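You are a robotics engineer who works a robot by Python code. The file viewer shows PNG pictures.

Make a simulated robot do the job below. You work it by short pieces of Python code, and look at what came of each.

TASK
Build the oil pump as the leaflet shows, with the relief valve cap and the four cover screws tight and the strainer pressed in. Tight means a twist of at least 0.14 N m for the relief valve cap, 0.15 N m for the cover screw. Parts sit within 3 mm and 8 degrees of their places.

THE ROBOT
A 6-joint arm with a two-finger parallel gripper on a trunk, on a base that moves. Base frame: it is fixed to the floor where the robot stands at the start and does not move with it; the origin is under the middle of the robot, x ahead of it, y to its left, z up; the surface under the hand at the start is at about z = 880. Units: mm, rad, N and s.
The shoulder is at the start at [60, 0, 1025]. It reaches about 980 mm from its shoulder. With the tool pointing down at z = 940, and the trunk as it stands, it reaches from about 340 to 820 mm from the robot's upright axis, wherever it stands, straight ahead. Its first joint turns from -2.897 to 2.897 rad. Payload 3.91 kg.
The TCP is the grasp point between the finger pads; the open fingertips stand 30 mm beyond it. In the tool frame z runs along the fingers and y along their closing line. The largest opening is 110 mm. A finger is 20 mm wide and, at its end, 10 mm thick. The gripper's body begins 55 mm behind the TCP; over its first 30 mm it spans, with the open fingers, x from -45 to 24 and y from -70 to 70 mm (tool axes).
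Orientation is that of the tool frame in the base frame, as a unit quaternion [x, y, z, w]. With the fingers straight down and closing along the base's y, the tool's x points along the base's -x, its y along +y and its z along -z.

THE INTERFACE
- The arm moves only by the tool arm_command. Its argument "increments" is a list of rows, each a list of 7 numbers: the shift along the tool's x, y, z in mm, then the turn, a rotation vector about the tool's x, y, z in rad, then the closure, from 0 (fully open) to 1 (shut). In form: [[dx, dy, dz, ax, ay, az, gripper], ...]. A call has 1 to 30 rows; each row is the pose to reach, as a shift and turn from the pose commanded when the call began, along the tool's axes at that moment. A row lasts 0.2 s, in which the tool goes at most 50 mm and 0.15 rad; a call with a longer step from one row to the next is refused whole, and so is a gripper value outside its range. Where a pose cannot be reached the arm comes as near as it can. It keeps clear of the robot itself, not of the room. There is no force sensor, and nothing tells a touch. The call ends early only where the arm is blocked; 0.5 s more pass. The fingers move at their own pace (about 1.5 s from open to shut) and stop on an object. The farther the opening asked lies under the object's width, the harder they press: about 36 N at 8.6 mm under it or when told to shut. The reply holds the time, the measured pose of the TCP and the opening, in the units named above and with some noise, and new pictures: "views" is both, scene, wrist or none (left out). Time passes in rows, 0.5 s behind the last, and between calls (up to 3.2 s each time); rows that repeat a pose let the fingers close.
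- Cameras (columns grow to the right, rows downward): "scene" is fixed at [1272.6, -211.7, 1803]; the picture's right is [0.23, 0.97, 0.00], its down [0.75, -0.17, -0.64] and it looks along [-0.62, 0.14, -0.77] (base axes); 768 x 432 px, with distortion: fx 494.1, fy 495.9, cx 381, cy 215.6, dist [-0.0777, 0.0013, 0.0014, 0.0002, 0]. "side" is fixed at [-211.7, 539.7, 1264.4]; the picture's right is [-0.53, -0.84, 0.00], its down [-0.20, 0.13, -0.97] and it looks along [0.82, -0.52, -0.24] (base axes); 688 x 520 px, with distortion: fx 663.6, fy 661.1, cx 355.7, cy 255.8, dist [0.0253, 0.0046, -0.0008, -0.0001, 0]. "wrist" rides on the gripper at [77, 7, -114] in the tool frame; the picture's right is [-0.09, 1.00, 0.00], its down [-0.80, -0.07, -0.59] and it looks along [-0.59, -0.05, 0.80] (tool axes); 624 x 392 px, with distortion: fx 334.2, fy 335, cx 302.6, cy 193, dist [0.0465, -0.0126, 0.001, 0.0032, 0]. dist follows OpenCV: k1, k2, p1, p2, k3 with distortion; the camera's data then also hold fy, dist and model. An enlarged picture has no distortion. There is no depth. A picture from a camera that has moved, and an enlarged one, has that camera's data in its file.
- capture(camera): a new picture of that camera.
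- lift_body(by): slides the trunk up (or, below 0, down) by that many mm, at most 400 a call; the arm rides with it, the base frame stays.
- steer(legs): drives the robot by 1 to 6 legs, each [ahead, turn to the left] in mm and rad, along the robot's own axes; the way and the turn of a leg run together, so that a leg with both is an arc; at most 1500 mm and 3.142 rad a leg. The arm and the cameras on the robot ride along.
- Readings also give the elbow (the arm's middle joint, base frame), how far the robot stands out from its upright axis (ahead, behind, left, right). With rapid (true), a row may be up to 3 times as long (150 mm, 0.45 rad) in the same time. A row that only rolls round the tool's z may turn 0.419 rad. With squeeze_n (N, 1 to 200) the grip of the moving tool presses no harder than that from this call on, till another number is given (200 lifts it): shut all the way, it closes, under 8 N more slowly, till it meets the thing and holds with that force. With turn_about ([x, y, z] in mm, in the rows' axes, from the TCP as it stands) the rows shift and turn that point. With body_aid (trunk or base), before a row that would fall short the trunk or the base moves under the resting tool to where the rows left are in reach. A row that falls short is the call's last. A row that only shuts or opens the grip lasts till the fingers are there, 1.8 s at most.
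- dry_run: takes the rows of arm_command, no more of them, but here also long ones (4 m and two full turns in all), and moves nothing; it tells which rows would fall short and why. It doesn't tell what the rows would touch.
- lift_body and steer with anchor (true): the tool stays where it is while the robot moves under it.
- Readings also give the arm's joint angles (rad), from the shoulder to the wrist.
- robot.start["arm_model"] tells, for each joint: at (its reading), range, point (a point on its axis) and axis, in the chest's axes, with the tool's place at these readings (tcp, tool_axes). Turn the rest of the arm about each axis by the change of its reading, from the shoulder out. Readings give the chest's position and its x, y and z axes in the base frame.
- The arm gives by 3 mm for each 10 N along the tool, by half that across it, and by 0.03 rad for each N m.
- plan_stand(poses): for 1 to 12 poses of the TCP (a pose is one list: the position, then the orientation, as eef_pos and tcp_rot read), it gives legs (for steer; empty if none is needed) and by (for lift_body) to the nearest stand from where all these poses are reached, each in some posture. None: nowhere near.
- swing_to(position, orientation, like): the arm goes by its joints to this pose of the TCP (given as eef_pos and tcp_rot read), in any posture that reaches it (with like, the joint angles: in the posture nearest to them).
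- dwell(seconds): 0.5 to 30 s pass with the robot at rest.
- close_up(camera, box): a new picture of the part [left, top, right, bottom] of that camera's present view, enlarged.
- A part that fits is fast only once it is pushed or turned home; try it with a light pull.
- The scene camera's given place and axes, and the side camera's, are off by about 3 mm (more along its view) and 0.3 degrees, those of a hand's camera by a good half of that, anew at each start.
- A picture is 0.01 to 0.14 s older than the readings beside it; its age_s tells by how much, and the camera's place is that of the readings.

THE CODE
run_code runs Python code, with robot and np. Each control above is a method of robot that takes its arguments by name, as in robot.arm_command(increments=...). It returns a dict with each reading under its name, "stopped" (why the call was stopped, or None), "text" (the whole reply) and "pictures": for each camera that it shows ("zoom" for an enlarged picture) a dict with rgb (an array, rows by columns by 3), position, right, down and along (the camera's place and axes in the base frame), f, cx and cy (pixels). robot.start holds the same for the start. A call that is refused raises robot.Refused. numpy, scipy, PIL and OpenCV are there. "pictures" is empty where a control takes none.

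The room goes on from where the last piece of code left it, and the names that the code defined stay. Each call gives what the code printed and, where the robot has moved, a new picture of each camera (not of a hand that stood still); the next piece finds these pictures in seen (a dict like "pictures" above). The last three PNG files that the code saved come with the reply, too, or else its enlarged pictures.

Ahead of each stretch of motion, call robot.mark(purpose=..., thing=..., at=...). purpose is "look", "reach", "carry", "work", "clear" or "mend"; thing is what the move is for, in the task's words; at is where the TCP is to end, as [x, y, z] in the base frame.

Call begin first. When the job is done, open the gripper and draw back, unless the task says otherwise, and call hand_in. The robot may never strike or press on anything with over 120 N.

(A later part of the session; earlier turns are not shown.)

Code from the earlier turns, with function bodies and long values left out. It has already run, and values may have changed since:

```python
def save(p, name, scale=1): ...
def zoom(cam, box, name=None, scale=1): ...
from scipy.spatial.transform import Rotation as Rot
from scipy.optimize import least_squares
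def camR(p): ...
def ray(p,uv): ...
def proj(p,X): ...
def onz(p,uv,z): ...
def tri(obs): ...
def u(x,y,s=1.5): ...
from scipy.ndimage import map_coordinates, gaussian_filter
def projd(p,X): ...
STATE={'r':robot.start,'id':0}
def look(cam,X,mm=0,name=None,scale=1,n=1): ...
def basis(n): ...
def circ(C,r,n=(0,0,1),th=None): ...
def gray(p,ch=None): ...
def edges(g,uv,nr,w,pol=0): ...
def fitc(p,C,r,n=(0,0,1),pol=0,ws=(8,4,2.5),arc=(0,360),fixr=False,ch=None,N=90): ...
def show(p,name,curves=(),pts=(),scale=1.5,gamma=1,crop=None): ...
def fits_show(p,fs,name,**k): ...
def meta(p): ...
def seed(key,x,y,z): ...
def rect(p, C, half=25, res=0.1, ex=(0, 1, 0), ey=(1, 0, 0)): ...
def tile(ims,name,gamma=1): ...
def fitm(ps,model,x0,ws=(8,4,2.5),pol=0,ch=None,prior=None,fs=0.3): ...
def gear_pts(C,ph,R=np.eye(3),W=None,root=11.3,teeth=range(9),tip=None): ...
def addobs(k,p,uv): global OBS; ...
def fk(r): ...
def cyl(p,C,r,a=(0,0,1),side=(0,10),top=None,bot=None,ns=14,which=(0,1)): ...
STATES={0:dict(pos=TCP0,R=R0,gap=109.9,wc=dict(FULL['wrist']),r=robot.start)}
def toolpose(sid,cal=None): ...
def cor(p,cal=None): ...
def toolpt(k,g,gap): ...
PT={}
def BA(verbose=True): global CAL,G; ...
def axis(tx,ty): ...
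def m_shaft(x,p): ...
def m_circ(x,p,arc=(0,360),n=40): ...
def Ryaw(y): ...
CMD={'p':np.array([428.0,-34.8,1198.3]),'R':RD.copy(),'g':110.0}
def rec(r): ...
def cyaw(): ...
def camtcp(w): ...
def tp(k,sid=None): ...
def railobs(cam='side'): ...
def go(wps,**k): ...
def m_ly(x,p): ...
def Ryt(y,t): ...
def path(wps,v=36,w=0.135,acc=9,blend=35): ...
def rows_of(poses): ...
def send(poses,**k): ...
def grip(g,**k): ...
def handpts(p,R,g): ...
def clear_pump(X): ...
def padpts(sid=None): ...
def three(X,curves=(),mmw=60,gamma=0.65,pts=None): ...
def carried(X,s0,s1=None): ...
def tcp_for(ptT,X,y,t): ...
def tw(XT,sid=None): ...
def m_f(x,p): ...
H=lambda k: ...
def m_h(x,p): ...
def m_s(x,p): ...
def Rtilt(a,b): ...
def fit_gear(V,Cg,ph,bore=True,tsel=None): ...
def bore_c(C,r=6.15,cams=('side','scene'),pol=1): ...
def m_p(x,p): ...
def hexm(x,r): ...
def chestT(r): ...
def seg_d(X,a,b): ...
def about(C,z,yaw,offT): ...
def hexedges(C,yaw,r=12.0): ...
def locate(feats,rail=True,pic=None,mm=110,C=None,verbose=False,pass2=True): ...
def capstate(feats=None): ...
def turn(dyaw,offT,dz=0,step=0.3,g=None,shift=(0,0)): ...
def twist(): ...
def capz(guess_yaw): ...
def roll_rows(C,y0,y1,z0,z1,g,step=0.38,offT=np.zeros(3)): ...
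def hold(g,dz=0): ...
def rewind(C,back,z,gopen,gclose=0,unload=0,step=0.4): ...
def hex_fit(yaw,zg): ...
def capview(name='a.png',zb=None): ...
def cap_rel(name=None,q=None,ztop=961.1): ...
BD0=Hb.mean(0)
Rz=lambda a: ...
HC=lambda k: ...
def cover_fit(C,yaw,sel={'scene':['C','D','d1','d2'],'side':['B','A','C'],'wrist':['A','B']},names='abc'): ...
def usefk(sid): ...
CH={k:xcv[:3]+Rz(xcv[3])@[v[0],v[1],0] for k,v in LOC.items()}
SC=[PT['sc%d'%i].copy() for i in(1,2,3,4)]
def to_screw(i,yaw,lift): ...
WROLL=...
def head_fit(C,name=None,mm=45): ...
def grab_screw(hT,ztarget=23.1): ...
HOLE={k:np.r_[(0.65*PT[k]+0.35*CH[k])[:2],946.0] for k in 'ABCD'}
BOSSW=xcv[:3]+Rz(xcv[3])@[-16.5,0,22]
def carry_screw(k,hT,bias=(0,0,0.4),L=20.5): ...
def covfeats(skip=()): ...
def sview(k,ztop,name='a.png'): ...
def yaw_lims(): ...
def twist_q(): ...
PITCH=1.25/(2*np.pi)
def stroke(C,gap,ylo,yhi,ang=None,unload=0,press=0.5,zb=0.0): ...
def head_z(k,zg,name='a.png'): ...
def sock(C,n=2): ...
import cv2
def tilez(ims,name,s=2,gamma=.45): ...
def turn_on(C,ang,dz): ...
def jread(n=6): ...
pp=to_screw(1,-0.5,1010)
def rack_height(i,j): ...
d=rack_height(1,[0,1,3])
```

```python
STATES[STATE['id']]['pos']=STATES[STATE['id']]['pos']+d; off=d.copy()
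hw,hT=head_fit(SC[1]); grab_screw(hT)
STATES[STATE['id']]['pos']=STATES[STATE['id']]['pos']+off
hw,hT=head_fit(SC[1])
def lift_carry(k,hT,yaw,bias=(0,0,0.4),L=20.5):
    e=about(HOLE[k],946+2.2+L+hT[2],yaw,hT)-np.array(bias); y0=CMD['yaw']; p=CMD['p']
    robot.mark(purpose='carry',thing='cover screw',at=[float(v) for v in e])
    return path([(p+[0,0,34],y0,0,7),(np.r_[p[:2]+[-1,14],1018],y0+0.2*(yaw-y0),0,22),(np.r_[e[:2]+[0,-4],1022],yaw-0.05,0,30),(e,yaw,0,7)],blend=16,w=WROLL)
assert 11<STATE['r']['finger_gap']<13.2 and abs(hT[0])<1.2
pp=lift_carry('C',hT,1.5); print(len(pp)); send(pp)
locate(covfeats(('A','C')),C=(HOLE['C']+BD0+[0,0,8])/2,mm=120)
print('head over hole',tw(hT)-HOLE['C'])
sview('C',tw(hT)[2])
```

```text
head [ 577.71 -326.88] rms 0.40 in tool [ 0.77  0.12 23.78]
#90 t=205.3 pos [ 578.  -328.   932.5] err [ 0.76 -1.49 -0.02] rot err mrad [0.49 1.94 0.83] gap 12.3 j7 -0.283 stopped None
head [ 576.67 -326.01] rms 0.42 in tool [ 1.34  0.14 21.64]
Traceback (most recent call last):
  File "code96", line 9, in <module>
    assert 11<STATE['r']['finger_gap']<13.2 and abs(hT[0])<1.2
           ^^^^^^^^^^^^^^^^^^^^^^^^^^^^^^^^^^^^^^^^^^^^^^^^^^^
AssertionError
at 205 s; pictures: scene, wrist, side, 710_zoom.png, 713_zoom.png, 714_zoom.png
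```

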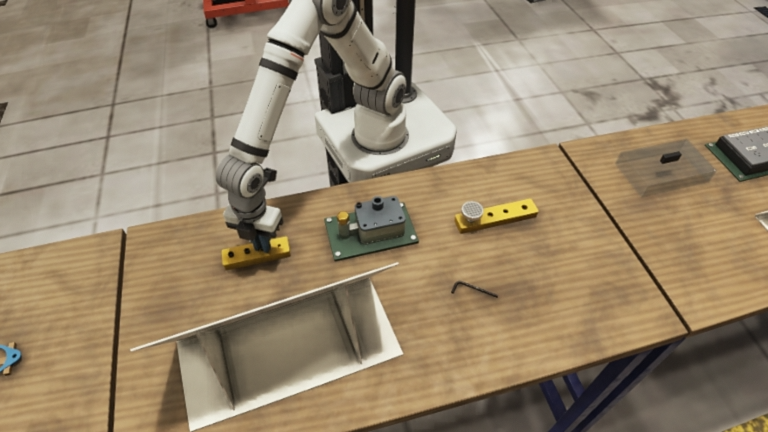

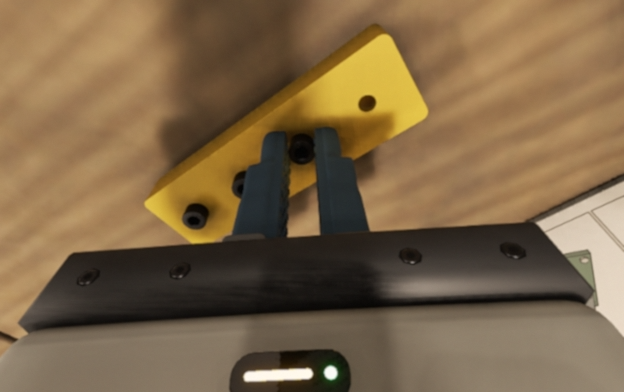

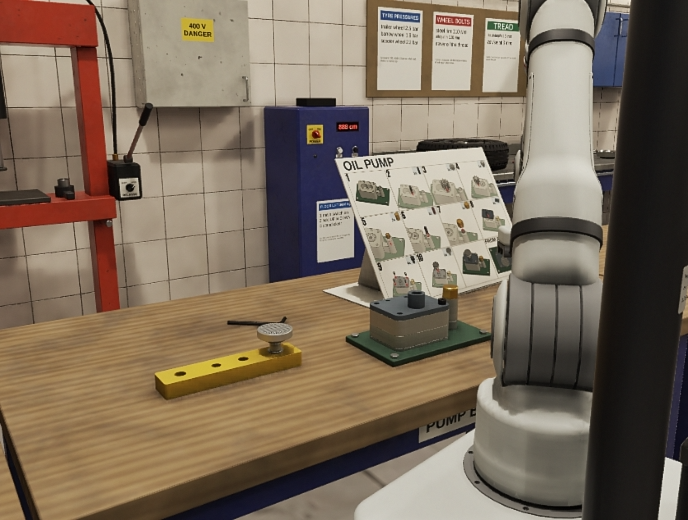

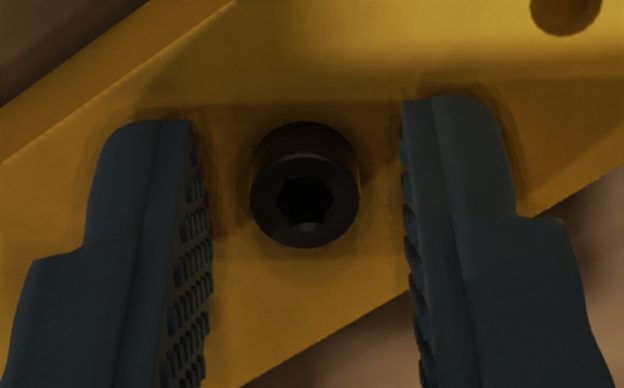

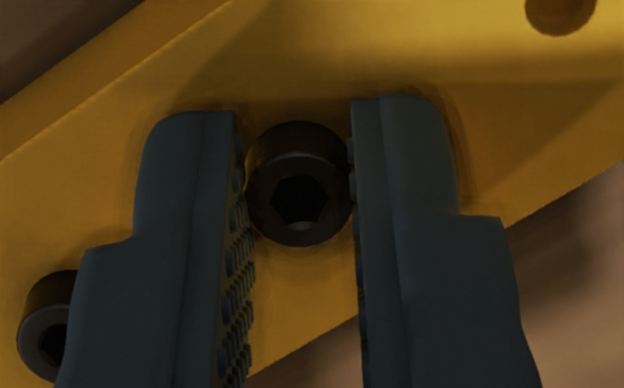

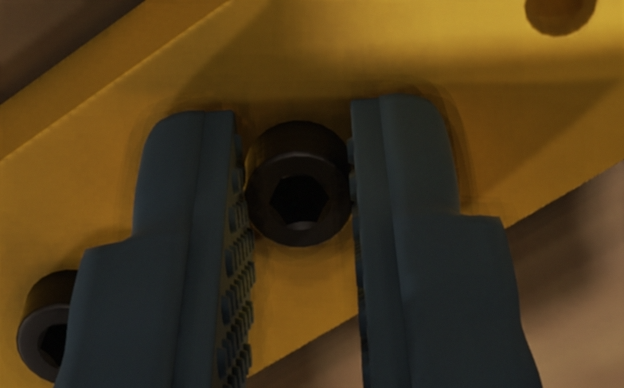

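```python
d=rack_height(1,[0,1,3]); STATES[STATE['id']]['pos']=STATES[STATE['id']]['pos']+d
hw,hT=head_fit(SC[1])
assert abs(hT[0])<1.2 and 22<hT[2]<24.5
pp=lift_carry('C',hT,1.5); print(len(pp)); send(pp)
locate(covfeats(('A','C')),C=(HOLE['C']+BD0+[0,0,8])/2,mm=120)
print('head over hole',tw(hT)-HOLE['C'])
sview('C',tw(hT)[2])
```

```text
tool is off the fk pose by [ 0.5  -0.54  1.2 ] res [-0.08 -0.03  0.07  0.03  0.01 -0.01]
head [ 577.75 -326.9 ] rms 0.52 in tool [ 0.66  0.12 22.83]
29
#91 t=211.5 pos [595.9 -11.9 990.9] err [-0.81  0.58 -0.23] rot err mrad [-3.99  7.22 -1.36] gap 12.3 j7 -1.592 stopped None
locate wwss cost 3.3 pos [596.34 -12.3  991.22] pos-cmd [-0.37  0.17  0.09] rot-cmd [-1.15  4.12 -2.54]
head over hole [-0.46  0.15 22.39]
at 212 s; pictures: scene, wrist, side, a.png
```

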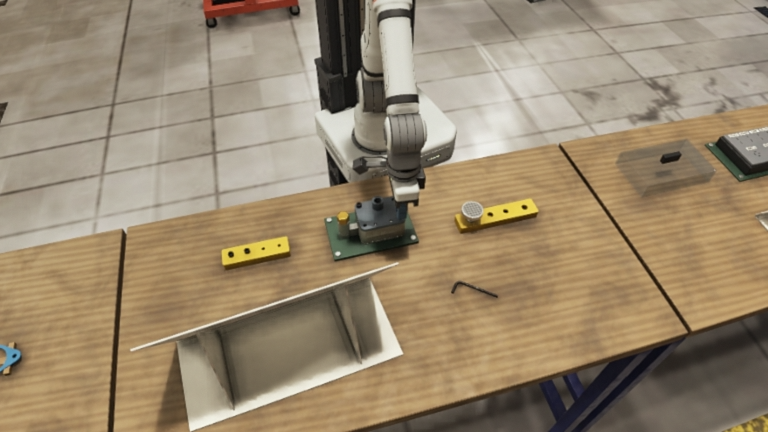

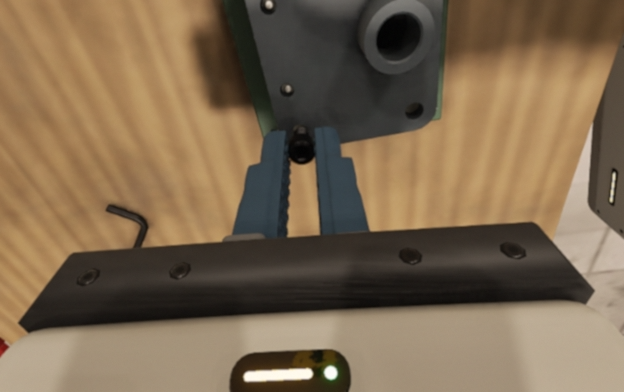

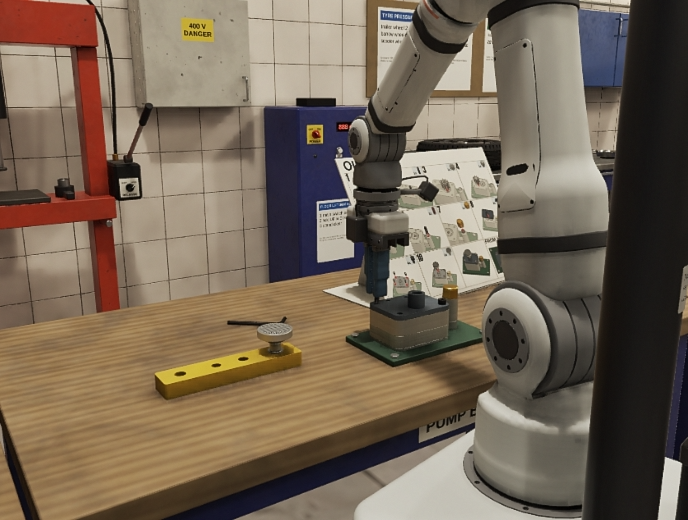

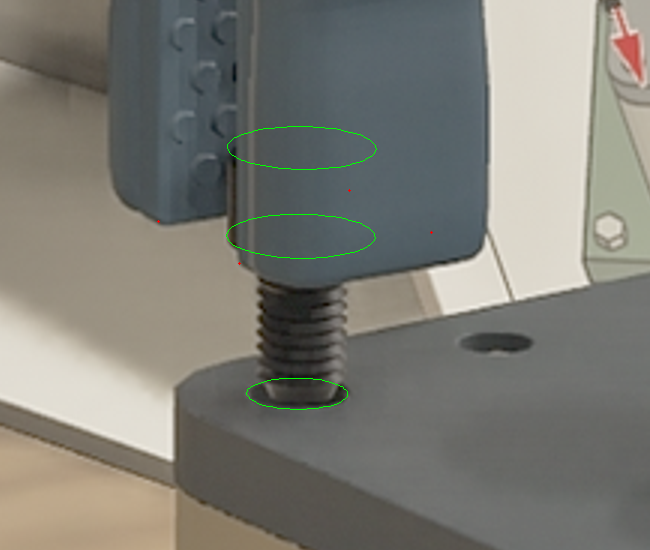

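```python
robot.mark(purpose='work',thing='cover screw 2',at=[596.4,-13.1,978.5])
go([(CMD['p']+[0.45,0.0,-1.5],CMD['yaw'],0,3),(CMD['p']+[0.45,0.0,-12],CMD['yaw'],0,3)],blend=1)
locate(covfeats(('A','C')),C=(HOLE['C']+BD0+[0,0,8])/2,mm=120)
h=tw(hT)-HOLE['C']; print('head',h); assert h[2]<13.6
yhi,ylo=yaw_lims(); print(yhi,ylo)
CC=CMD['p'][:2]+(CMD['R']@np.r_[hT[:2],0])[:2]; print(CC,HOLE['C'])
y0=CMD['yaw']; z0=CMD['p'][2]; gapC=h[2]-8
send(roll_rows(CC,y0,ylo,z0,z0-0.8,0,0.38,offT=hT)); print(twist_q())
gapC-= (y0-ylo)*PITCH; print('gap',gapC)
locate(covfeats(('A','C')),C=(HOLE['C']+BD0+[0,0,8])/2,mm=120); print('head',tw(hT)-HOLE['C'])
sview('C',954+gapC)
```

```text
#92 t=212.7 pos [596.5 -12.7 981.8] err [-0.66 -0.22  2.67] rot err mrad [-3.99  7.22 -1.36] gap 12.3 j7 -1.592 stopped None
   fk [596.66 -12.43 981.88] fk-cmd [-0.5   0.05  2.75]
locate ww cost 49.9 pos [596.55 -14.25 981.44] pos-cmd [-0.61 -1.77  2.3 ] rot-cmd [ -2.75   6.04 -40.12]
head [-0.32 -1.83 12.61]
2.8598380339816556 -3.050161966018345
[596.99 -13.13] [596.54 -13.13 946.  ]
#93 t=215.7 pos [595.4 -13.3 981. ] err [-0.92 -0.23  2.67] rot err mrad [-2.09  1.91  6.59] gap 12.3 j7 2.944 stopped None
6.618805146457696
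gap 3.7030989601568143
locate wwwwsss cost 1.3 pos [595.8  -13.28 981.04] pos-cmd [-0.52 -0.21  2.7 ] rot-cmd [-2.59  2.55  6.77]
head [-0.13 -0.26 12.2 ]
at 216 s; pictures: scene, wrist, side, a.png
```

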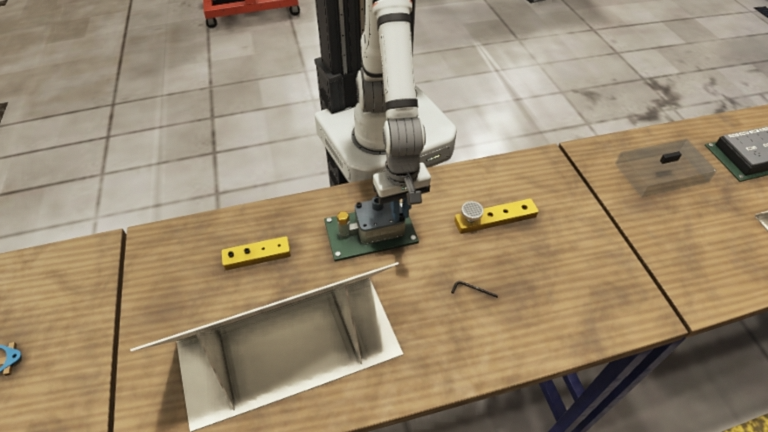

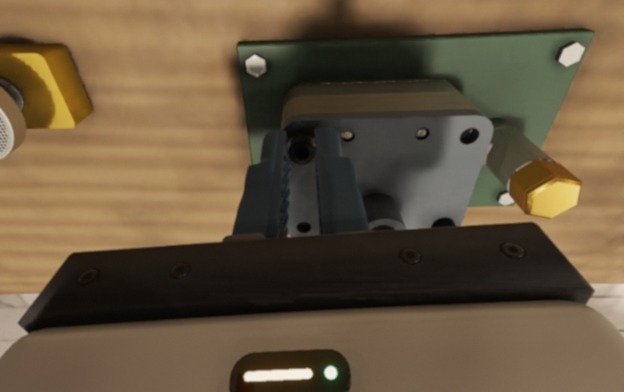

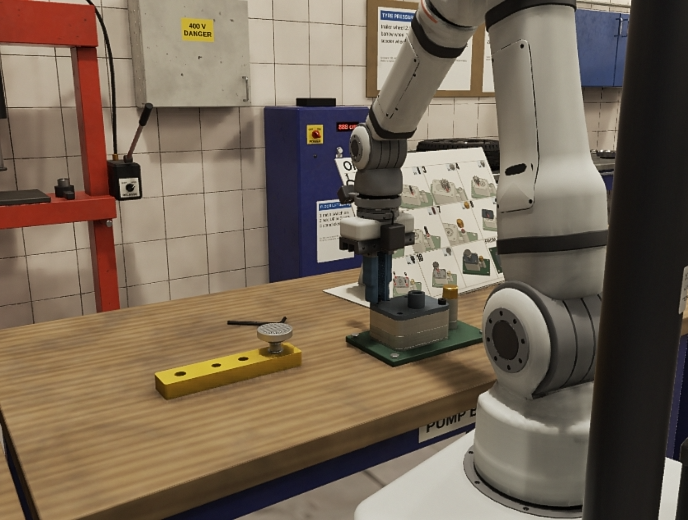

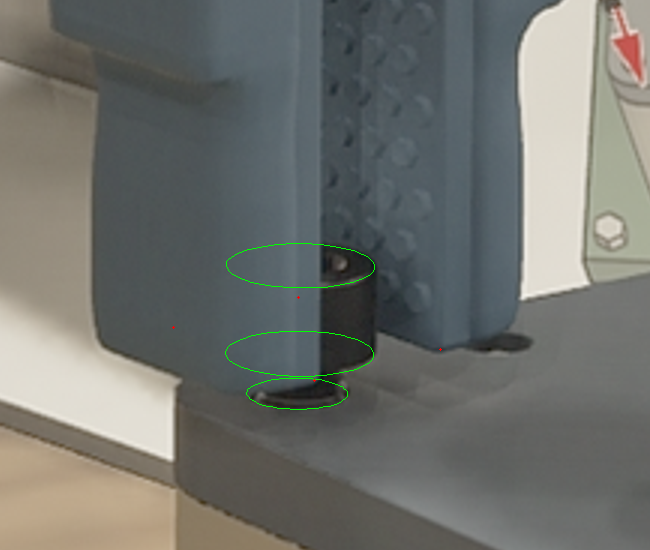

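```python
def sidecrop(k='C'):
    q=look('side',HOLE[k]+[0,0,8],n=2); return q['rgb'][130:330,220:450]
ims=[sidecrop()]; zA=STATES[STATE['id']]['pos'][2]
for dz in (5.0,3.0):
    send([hold(0,-dz*f) for f in (1/3,2/3,1)])
    p=locate(covfeats(('A','C')),C=(HOLE['C']+BD0+[0,0,8])/2,mm=120); ims.append(sidecrop())
    print('slip %.2f give %.2f -> %.1f N'%(zA-p[2],p[2]-CMD['p'][2],(p[2]-CMD['p'][2])/0.3),'fk z',fk(STATE['r'])[2,3])
    if zA-p[2]>1.5: break
tilez(ims,'a.png',2,.6)
```

```text
#94 t=216.4 pos [595.3 -13.3 980.9] err [-1.02 -0.23  7.57] rot err mrad [-1.91 -2.09  2.59] gap 12.3 j7 2.946 stopped None
locate wwwwsss cost 2.6 pos [595.75 -13.27 980.96] pos-cmd [-0.57 -0.2   7.62] rot-cmd [-2.8  -0.98  4.67]
slip 0.08 give 7.62 -> 25.4 N fk z 979.8047027401327
#95 t=217.3 pos [595.5 -13.9 977.6] err [-0.82 -0.83  7.27] rot err mrad [-3.81 -4.18  2.59] gap 12.4 j7 2.946 stopped None
locate wwwwsss cost 3.0 pos [595.89 -13.22 978.86] pos-cmd [-0.43 -0.15  8.53] rot-cmd [-3.13 -3.5   4.87]
slip 2.17 give 8.53 -> 28.4 N fk z 978.2341492471676
at 217 s; pictures: scene, wrist, side, a.png
```

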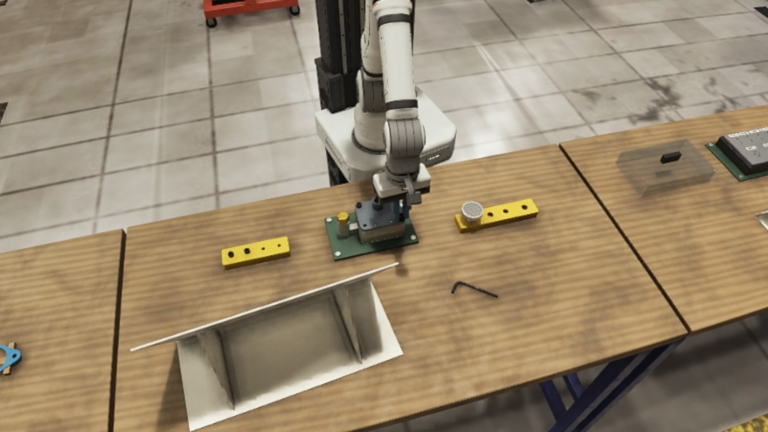

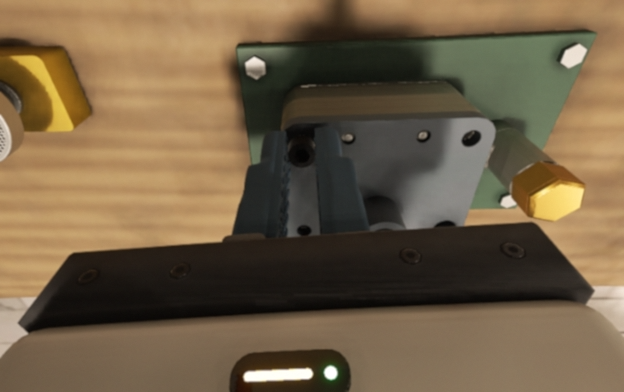

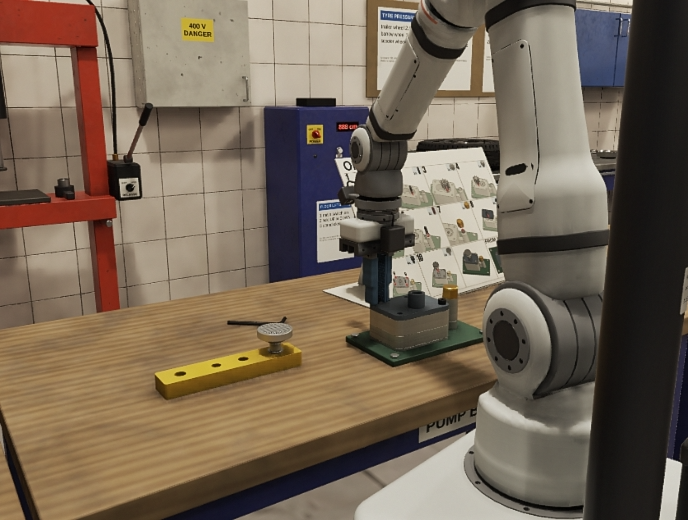

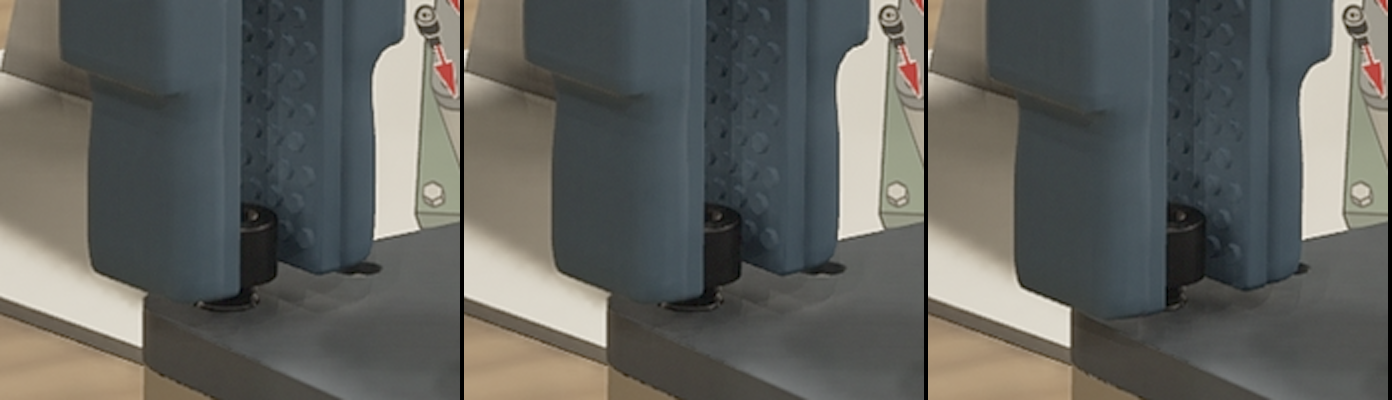

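```python
CC=np.array([596.9,-13.05]); gapC=3.95
robot.mark(purpose='work',thing='cover screw 2',at=[596.9,-13.05,977.5])
def stroke(C,gap,ylo,yhi,ang=None,unload=0,press=0.5,zb=0.0):
    ang=yhi-ylo if ang is None else ang
    z=946+gap+31.3-zb
    pre=[]
    if unload>4:
        pre=[hold(CMD['g'],unload/2)]
    pp=pre+rewind(C,yhi-CMD['yaw'],z,21,0,unload=unload)
    send(pp)
    if STATE['r']['finger_gap']>12.9: grip(0)
    send(roll_rows(C,yhi,yhi-ang,z,z-min(gap,ang*PITCH)-press,0,0.38)); l=twist_q(); print('   lag at end %.1f'%l)
    return gap-ang*PITCH,l
gapC,l=stroke(CC,gapC,ylo,yhi,unload=8.4)
gapC,l=stroke(CC,gapC,ylo,yhi)
gapC,l=stroke(CC,gapC,ylo,yhi,press=0.2)
print(gapC)
locate(covfeats(('A','C')),C=(HOLE['C']+BD0+[0,0,8])/2,mm=120)
sview('C',954+gapC)
```

```text
#96 t=222.9 pos [597.5 -12.3 981.5] err [0.6  0.75 0.25] rot err mrad [-3.96  0.56  2.77] gap 11.3 j7 -2.962 stopped None
#97 t=226.7 pos [596.8 -13.  979.8] err [-0.1   0.05  0.23] rot err mrad [ 0.09 -2.   -3.4 ] gap 11.3 j7 2.948 stopped None
   lag at end -2.9
#98 t=231.5 pos [597.1 -13.  980.3] err [0.2  0.05 0.23] rot err mrad [-4.24 -1.42  4.75] gap 11.9 j7 -2.957 stopped None
#99 t=235.3 pos [597.3 -12.7 978.8] err [0.4  0.35 0.4 ] rot err mrad [ 3.81  4.18 -3.4 ] gap 11.4 j7 2.95 stopped None
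   lag at end -4.9
#100 t=239.8 pos [597.1 -12.8 979.3] err [0.2  0.25 0.4 ] rot err mrad [-1.98  0.28  4.75] gap 12.0 j7 -2.965 stopped None
#101 t=243.6 pos [595.6 -12.8 979.4] err [-1.3   0.25  1.88] rot err mrad [-2.   -0.09 -1.4 ] gap 12.0 j7 2.953 stopped None
   lag at end -2.4
0.4227285737258697
locate wwwwsss cost 1.2 pos [597.03 -13.21 978.46] pos-cmd [ 0.13 -0.16  0.93] rot-cmd [-2.31  2.48 -1.59]
at 244 s; pictures: scene, wrist, side, a.png
```

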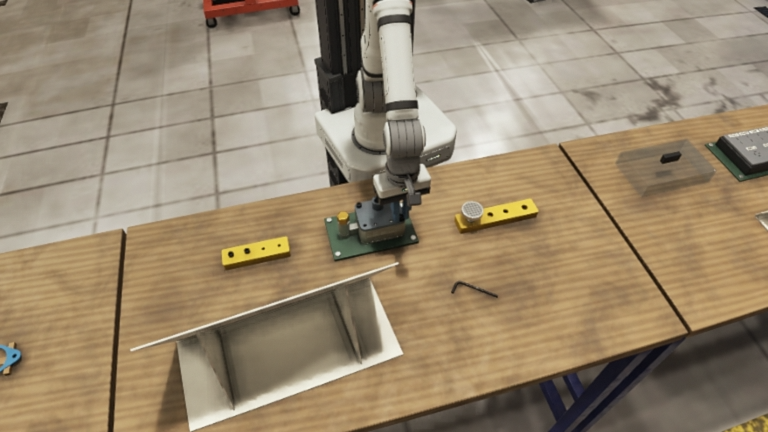

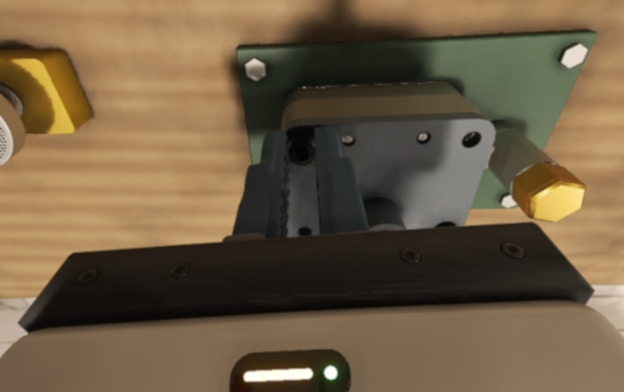

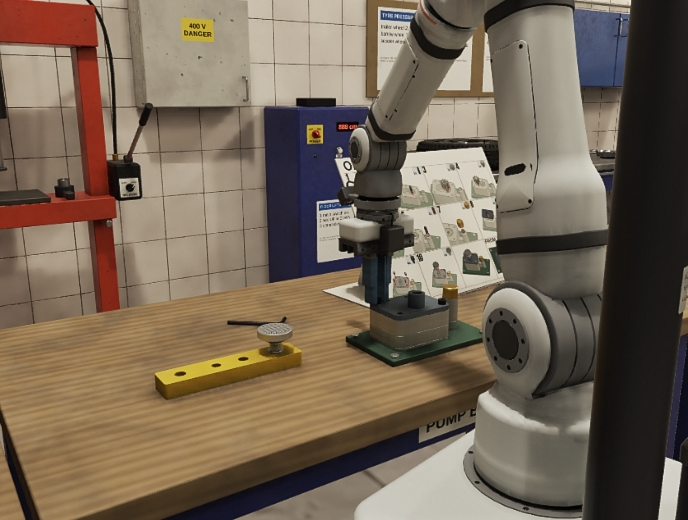

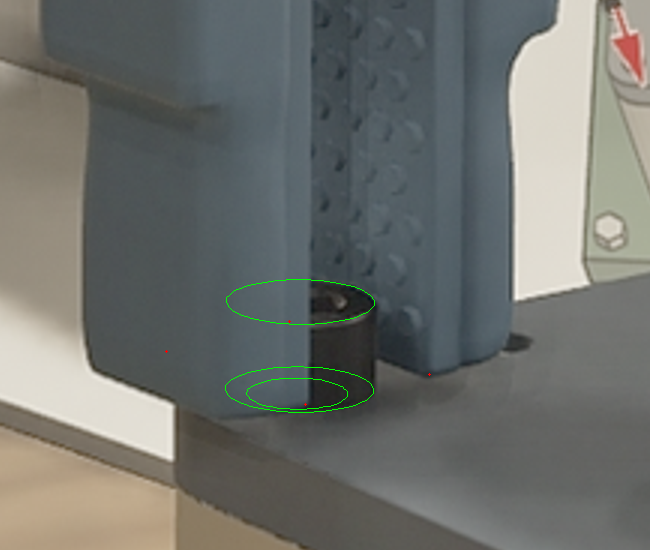

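```python
zS=976.9
send(rewind(CC,yhi-CMD['yaw'],zS,21,0))
if STATE['r']['finger_gap']>12.9: grip(0)
S=[sock(CC)]
send(roll_rows(CC,yhi,yhi-4.0,zS,zS-0.3,0,0.38)); print(twist_q()); S.append(sock(CC))
def slow_end(C,angs=(0.2,0.35,0.42,0.45,0.465,0.475)):
    y=CMD['yaw']; p=CMD['p']
    send([(p,Ryaw(y-a),0,y-a,0.) for a in angs]); print('   lag %.1f'%twist_q())
slow_end(CC); S.append(sock(CC))
tilez(S,'a.png')
W0=[dict(robot.capture(camera='wrist')['pictures']['wrist']) for i in range(4)]
locate(covfeats(('A','C')),C=(HOLE['C']+BD0+[0,0,8])/2,mm=120)
```

```text
#102 t=248.4 pos [595.5 -12.9 976.8] err [-1.4   0.15 -0.1 ] rot err mrad [-1.98  0.28  2.77] gap 11.4 j7 -2.965 stopped None
#103 t=251.3 pos [595.8 -13.9 976.8] err [-1.1  -0.85  0.2 ] rot err mrad [-2.76 -0.6   2.41] gap 11.7 j7 1.04 stopped None
4.058472781982198
#104 t=252.7 pos [595.7 -13.5 976.7] err [-1.2  -0.45  0.1 ] rot err mrad [-4.21  1.51  7.59] gap 11.4 j7 1.511 stopped None
   lag 9.5
locate  cost 0.0 pos [597.71 -12.68 976.69] pos-cmd [0.81 0.37 0.09] rot-cmd [-4.74  1.79  9.47]
at 253 s; pictures: scene, wrist, side, a.png
```

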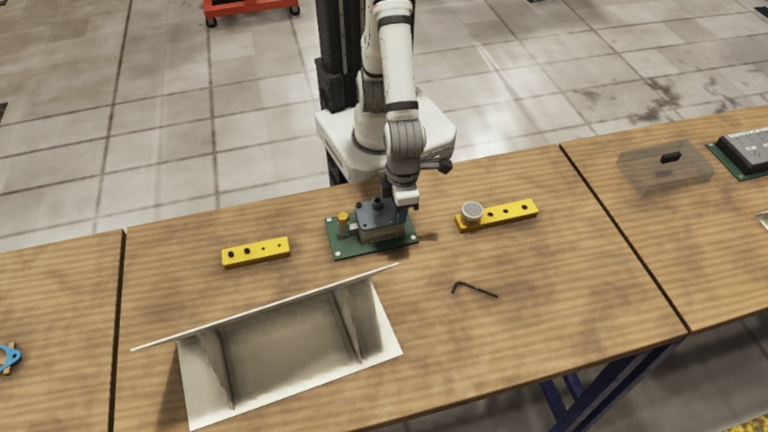

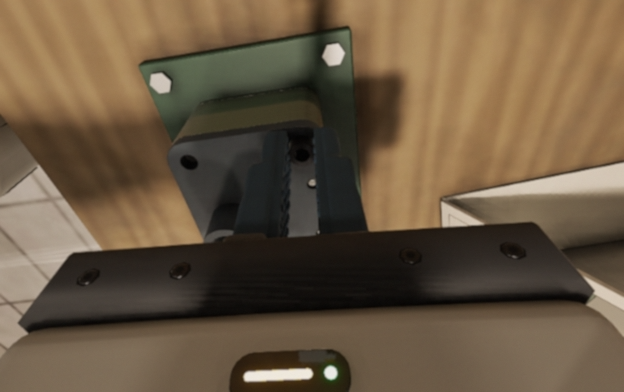

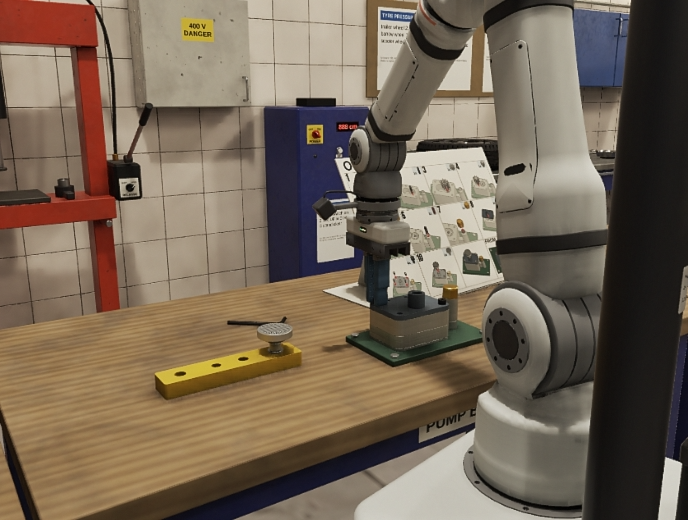

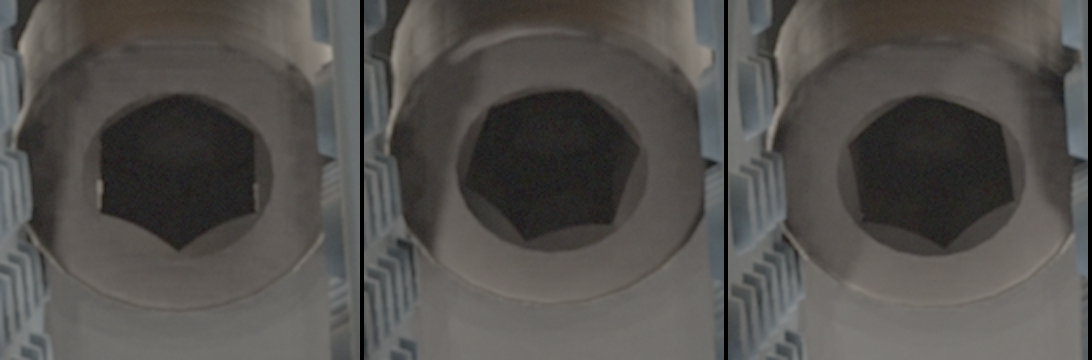

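```python
robot.mark(purpose='clear',thing='cover screw 2',at=[float(v) for v in CMD['p']])
def spring(W0,q0):
    W1=[robot.capture(camera='wrist')['pictures']['wrist'] for i in range(4)]
    g0=np.mean([w['rgb'].astype(float).mean(2) for w in W0],0); g1=np.mean([w['rgb'].astype(float).mean(2) for w in W1],0)
    nz=lambda g:np.clip(128+60*(gaussian_filter(g,0.8)-gaussian_filter(g,6))/ (4+np.sqrt(gaussian_filter((g-gaussian_filter(g,6))**2,8))),0,255).astype(np.uint8)
    a,b=nz(g0),nz(g1); m=np.zeros(a.shape,np.uint8); m[8:205,8:-8]=255; m[110:,190:410]=0
    P=cv2.goodFeaturesToTrack(a,300,0.03,8,mask=m); Q,st,er=cv2.calcOpticalFlowPyrLK(a,b,P,None,winSize=(21,21),maxLevel=2)
    P=P[st[:,0]==1,0]; Q=Q[st[:,0]==1,0]
    X0=np.array([onz(q0,u,881) for u in P]); X1=np.array([onz(q0,u,881) for u in Q]); c=q0['position']
    # small rigid motion of the camera: shift t, rotation w ; points on the bench
    def f(x):
        R=Rot.from_rotvec(x[3:]*1e-3).as_matrix(); q=dict(q0); t0=CMD['p']
        q['position']=t0+R@(c-t0)+x[:3]
        for k in('right','down','along'): q[k]=R@q0[k]
        return np.r_[(proj(q,X0)-proj(q0,X1)).ravel(),x[:3]*0.1,x[3:5]*0.1]
    o=least_squares(f,np.zeros(6),loss='soft_l1',f_scale=0.1); print('n',len(P),'shift',o.x[:3],'turn mrad',o.x[3:],'rms',np.sqrt(np.mean(o.fun**2)),'-> twist %.3f N m'%(-o.x[5]/30))
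    return o.x
q0=dict(W0[0]); q0={k:(np.array(v,float) if k in('position','right','down','along') else v) for k,v in q0.items()}
grip(24); print(twist_q())
x=spring(W0,q0)
```

```text
#105 t=253.2 pos [595.9 -13.5 976.6] err [-1.   -0.45  0.  ] rot err mrad [-4.15  4.34 -0.89] gap 24.4 j7 1.52 stopped None
-0.9395601243235397
n 49 shift [ 0.14  0.06 -0.15] turn mrad [ -0.27   0.09 -10.04] rms 0.6144947497849178 -> twist 0.335 N m
at 253 s; pictures: scene, wrist, side
```

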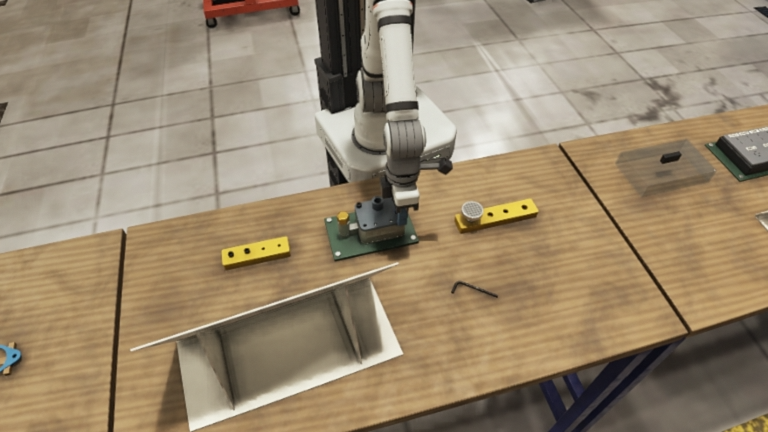

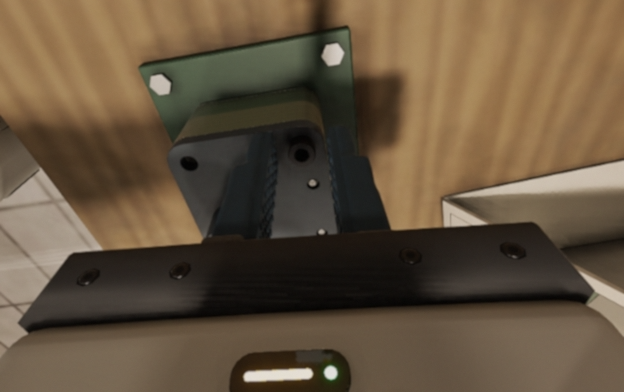

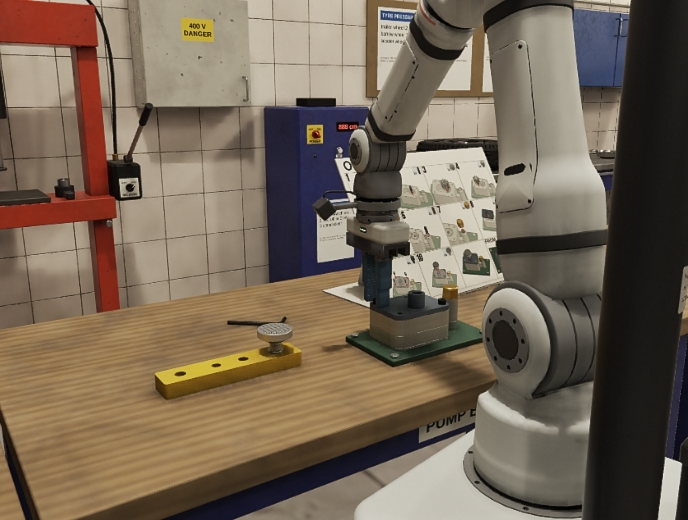

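```python
pp=to_screw(2,0.45,1014); print(len(pp), min(p[0][2] for p in pp[4:12]))
for p in pp[:12]: print(p[0],round(p[3],2),p[2])
send(pp)
d=rack_height(2,[0,1,2]); STATES[STATE['id']]['pos']=STATES[STATE['id']]['pos']+d
hw,hT=head_fit(SC[2],'a.png')
```

```text
24 1010.5914509275447
[596.9  -13.3  981.27] -1.59 24.0
[596.9  -13.96 993.55] -1.54 24.0
[ 596.67  -17.76 1008.68] -1.46 24.0
[ 595.49  -33.57 1013.74] -1.36 24.0
[ 593.43  -60.52 1013.37] -1.23 24.0
[ 591.25  -89.06 1012.97] -1.09 24.0
[ 589.07 -117.6  1012.57] -0.96 24.0
[ 586.89 -146.14 1012.18] -0.82 24.0
[ 584.71 -174.68 1011.78] -0.68 24.0
[ 582.53 -203.22 1011.38] -0.55 24.0
[ 580.35 -231.76 1010.99] -0.41 24.0
[ 578.17 -260.3  1010.59] -0.27 24.0
#106 t=258.4 pos [ 579.  -363.8  933.9] err [ 0.08 -0.95  0.7 ] rot err mrad [-2.39  1.5   1.65] gap 23.5 j7 -1.278 stopped None
tool is off the fk pose by [-0.12 -0.67  0.27] res [-0.07  0.01 -0.01 -0.03  0.08  0.03]
head [ 578.94 -362.83] rms 0.34 in tool [ 1.03  0.65 23.44]
at 258 s; pictures: scene, wrist, side, a.png
```

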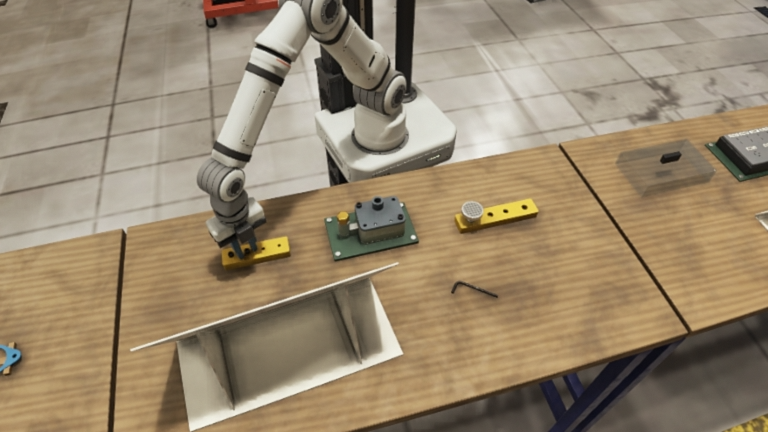

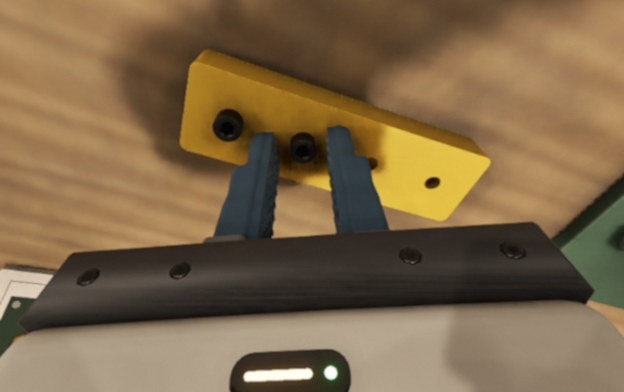

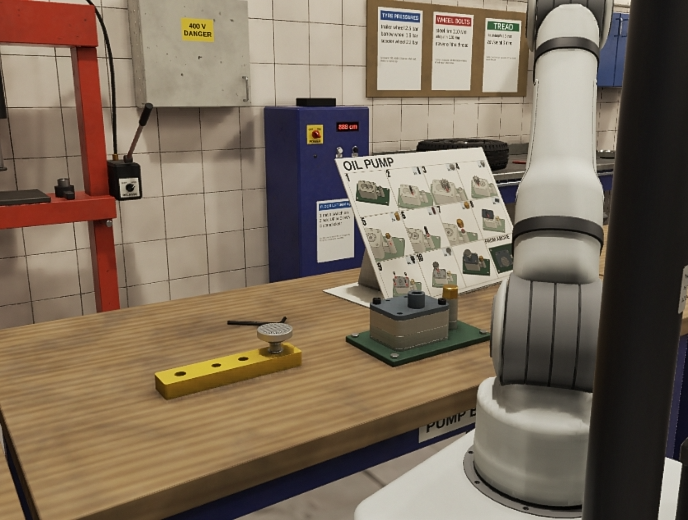

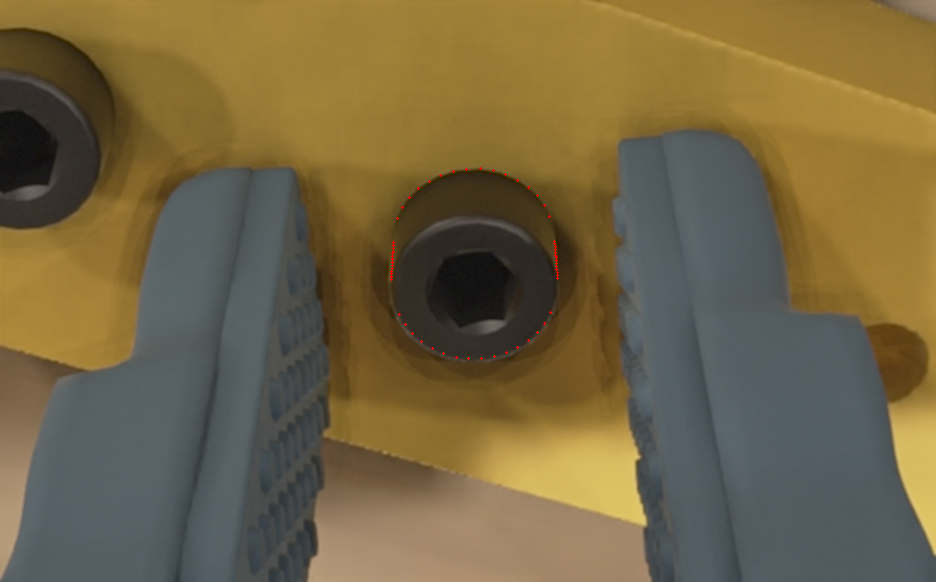

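```python
grab_screw(hT)
d=rack_height(2,[0,2,3]); STATES[STATE['id']]['pos']=STATES[STATE['id']]['pos']+d
hw,hT=head_fit(SC[2])
assert 11<STATE['r']['finger_gap']<13.2 and abs(hT[0])<1.3 and 22<hT[2]<24.5
pp=lift_carry('B',hT,2.55); print(len(pp)); send(pp)
locate(covfeats(('A','C','B')),C=(HOLE['B']+BD0+[0,0,8])/2+[20,0,0],mm=120)
print('head over hole',tw(hT)-HOLE['B'])
sview('B',tw(hT)[2])
```

```text
#107 t=259.1 pos [ 578.3 -362.7  932.3] err [ 0.35  0.04 -0.56] rot err mrad [-2.39  1.5   1.65] gap 12.1 j7 -1.278 stopped None
tool is off the fk pose by [-0.32  0.36 -0.46] res [-0.09  0.01  0.05 -0.05  0.04  0.04]
head [ 579.01 -363.05] rms 0.45 in tool [ 0.26 -0.49 23.16]
30
#108 t=265.5 pos [537.1 -15.5 989.2] err [-1.   -0.23 -2.26] rot err mrad [-5.74  1.75  3.12] gap 12.0 j7 -2.672 stopped None
locate ssss cost 0.5 pos [537.78 -15.78 991.22] pos-cmd [-0.32 -0.51 -0.24] rot-cmd [-4.36  2.72  1.16]
head over hole [-0.38 -0.61 22.06]
at 266 s; pictures: scene, wrist, side, a.png
```

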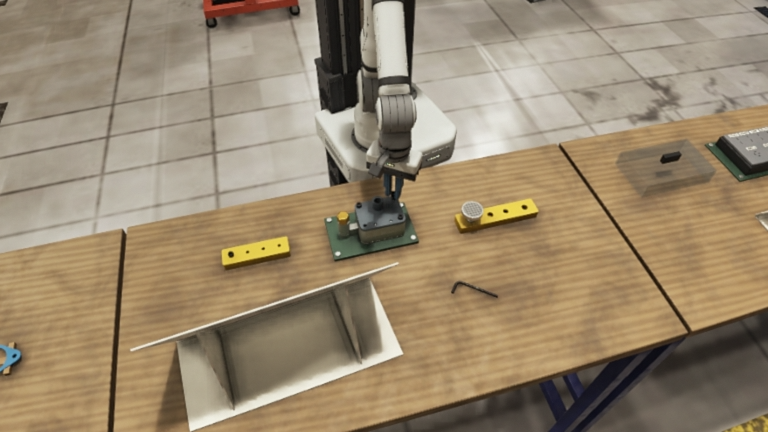

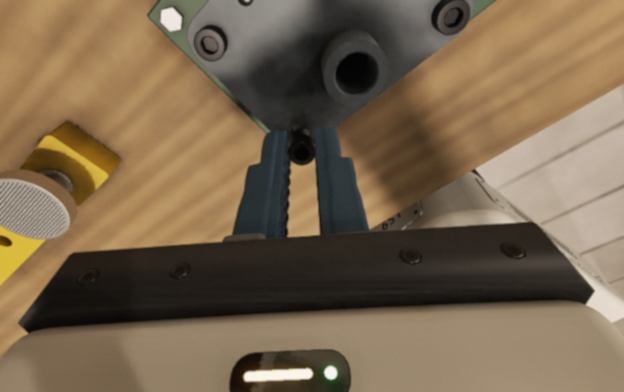

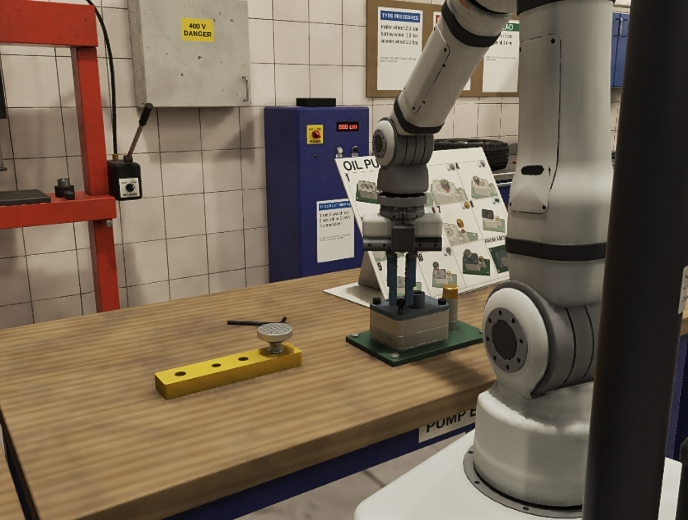

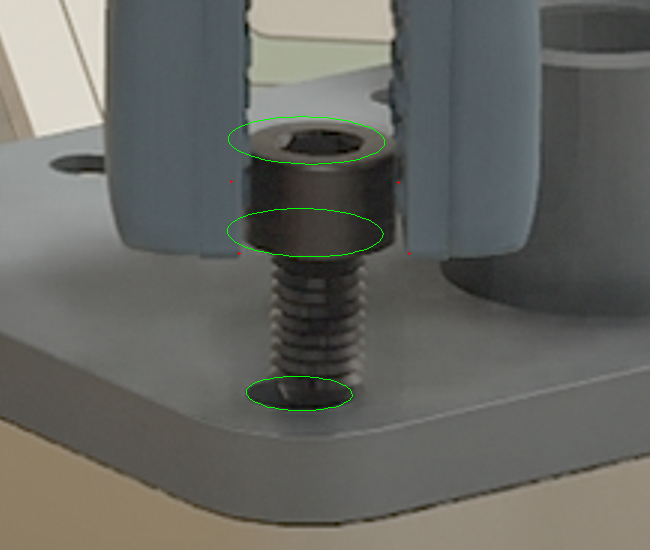

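```python
def heads_off(keys,boss=True):
    out=[]
    for k in keys:
        C=np.r_[PT[k][:2],954.0]; q=cor(look('wrist',C,30)); uv=proj(q,C)
        m=lambda x,p: cyl(p,[x[0],x[1],954.0],6.45,side=(1,7),top=(0.3,6.25),bot=(8,6.45))
        x,rms,e=fitm([q],m,C[:2],pol=0,ws=(14,6,3,2)); print(k,x-C[:2],'rms %.2f'%rms); out.append(show(q,None,pts=proj(q,m(x,q)[0]),gamma=.6,scale=1))
    if boss:
        C=np.r_[BOSSW[:2],968.0]; q=cor(look('wrist',C,30))
        f=fitc(q,C,8.9,pol=1,ws=(14,6,3,2)); print('boss',f['C']-C,f['r'],f['rms']); out.append(show(q,None,[circ(f['C'],f['r'])],gamma=.6,scale=1))
    tile([np.array(o) for o in out],'b.png')
heads_off(['C','A'])
hw,hT2=head_fit(tw(hT),'a.png'); print(hw-HOLE['B'],BOSSW,HOLE['B'],PT['B'],CH['B'])
```

```text
C [ 0.36 -0.15] rms 0.38
A [ 0.24 -0.32] rms 0.36
boss [-0.38 -0.58  0.  ] 8.706718318346525 0.4094228092715854
head [537.79 -15.97] rms 0.37 in tool [ 0.11  0.03 23.16]
[-0.8  -0.96 22.06] [552.65 -55.59 967.92] [538.59 -15.01 946.  ] [538.44 -15.02 938.12] [538.86 -15.01 945.92]
at 266 s; pictures: b.png, a.png
```

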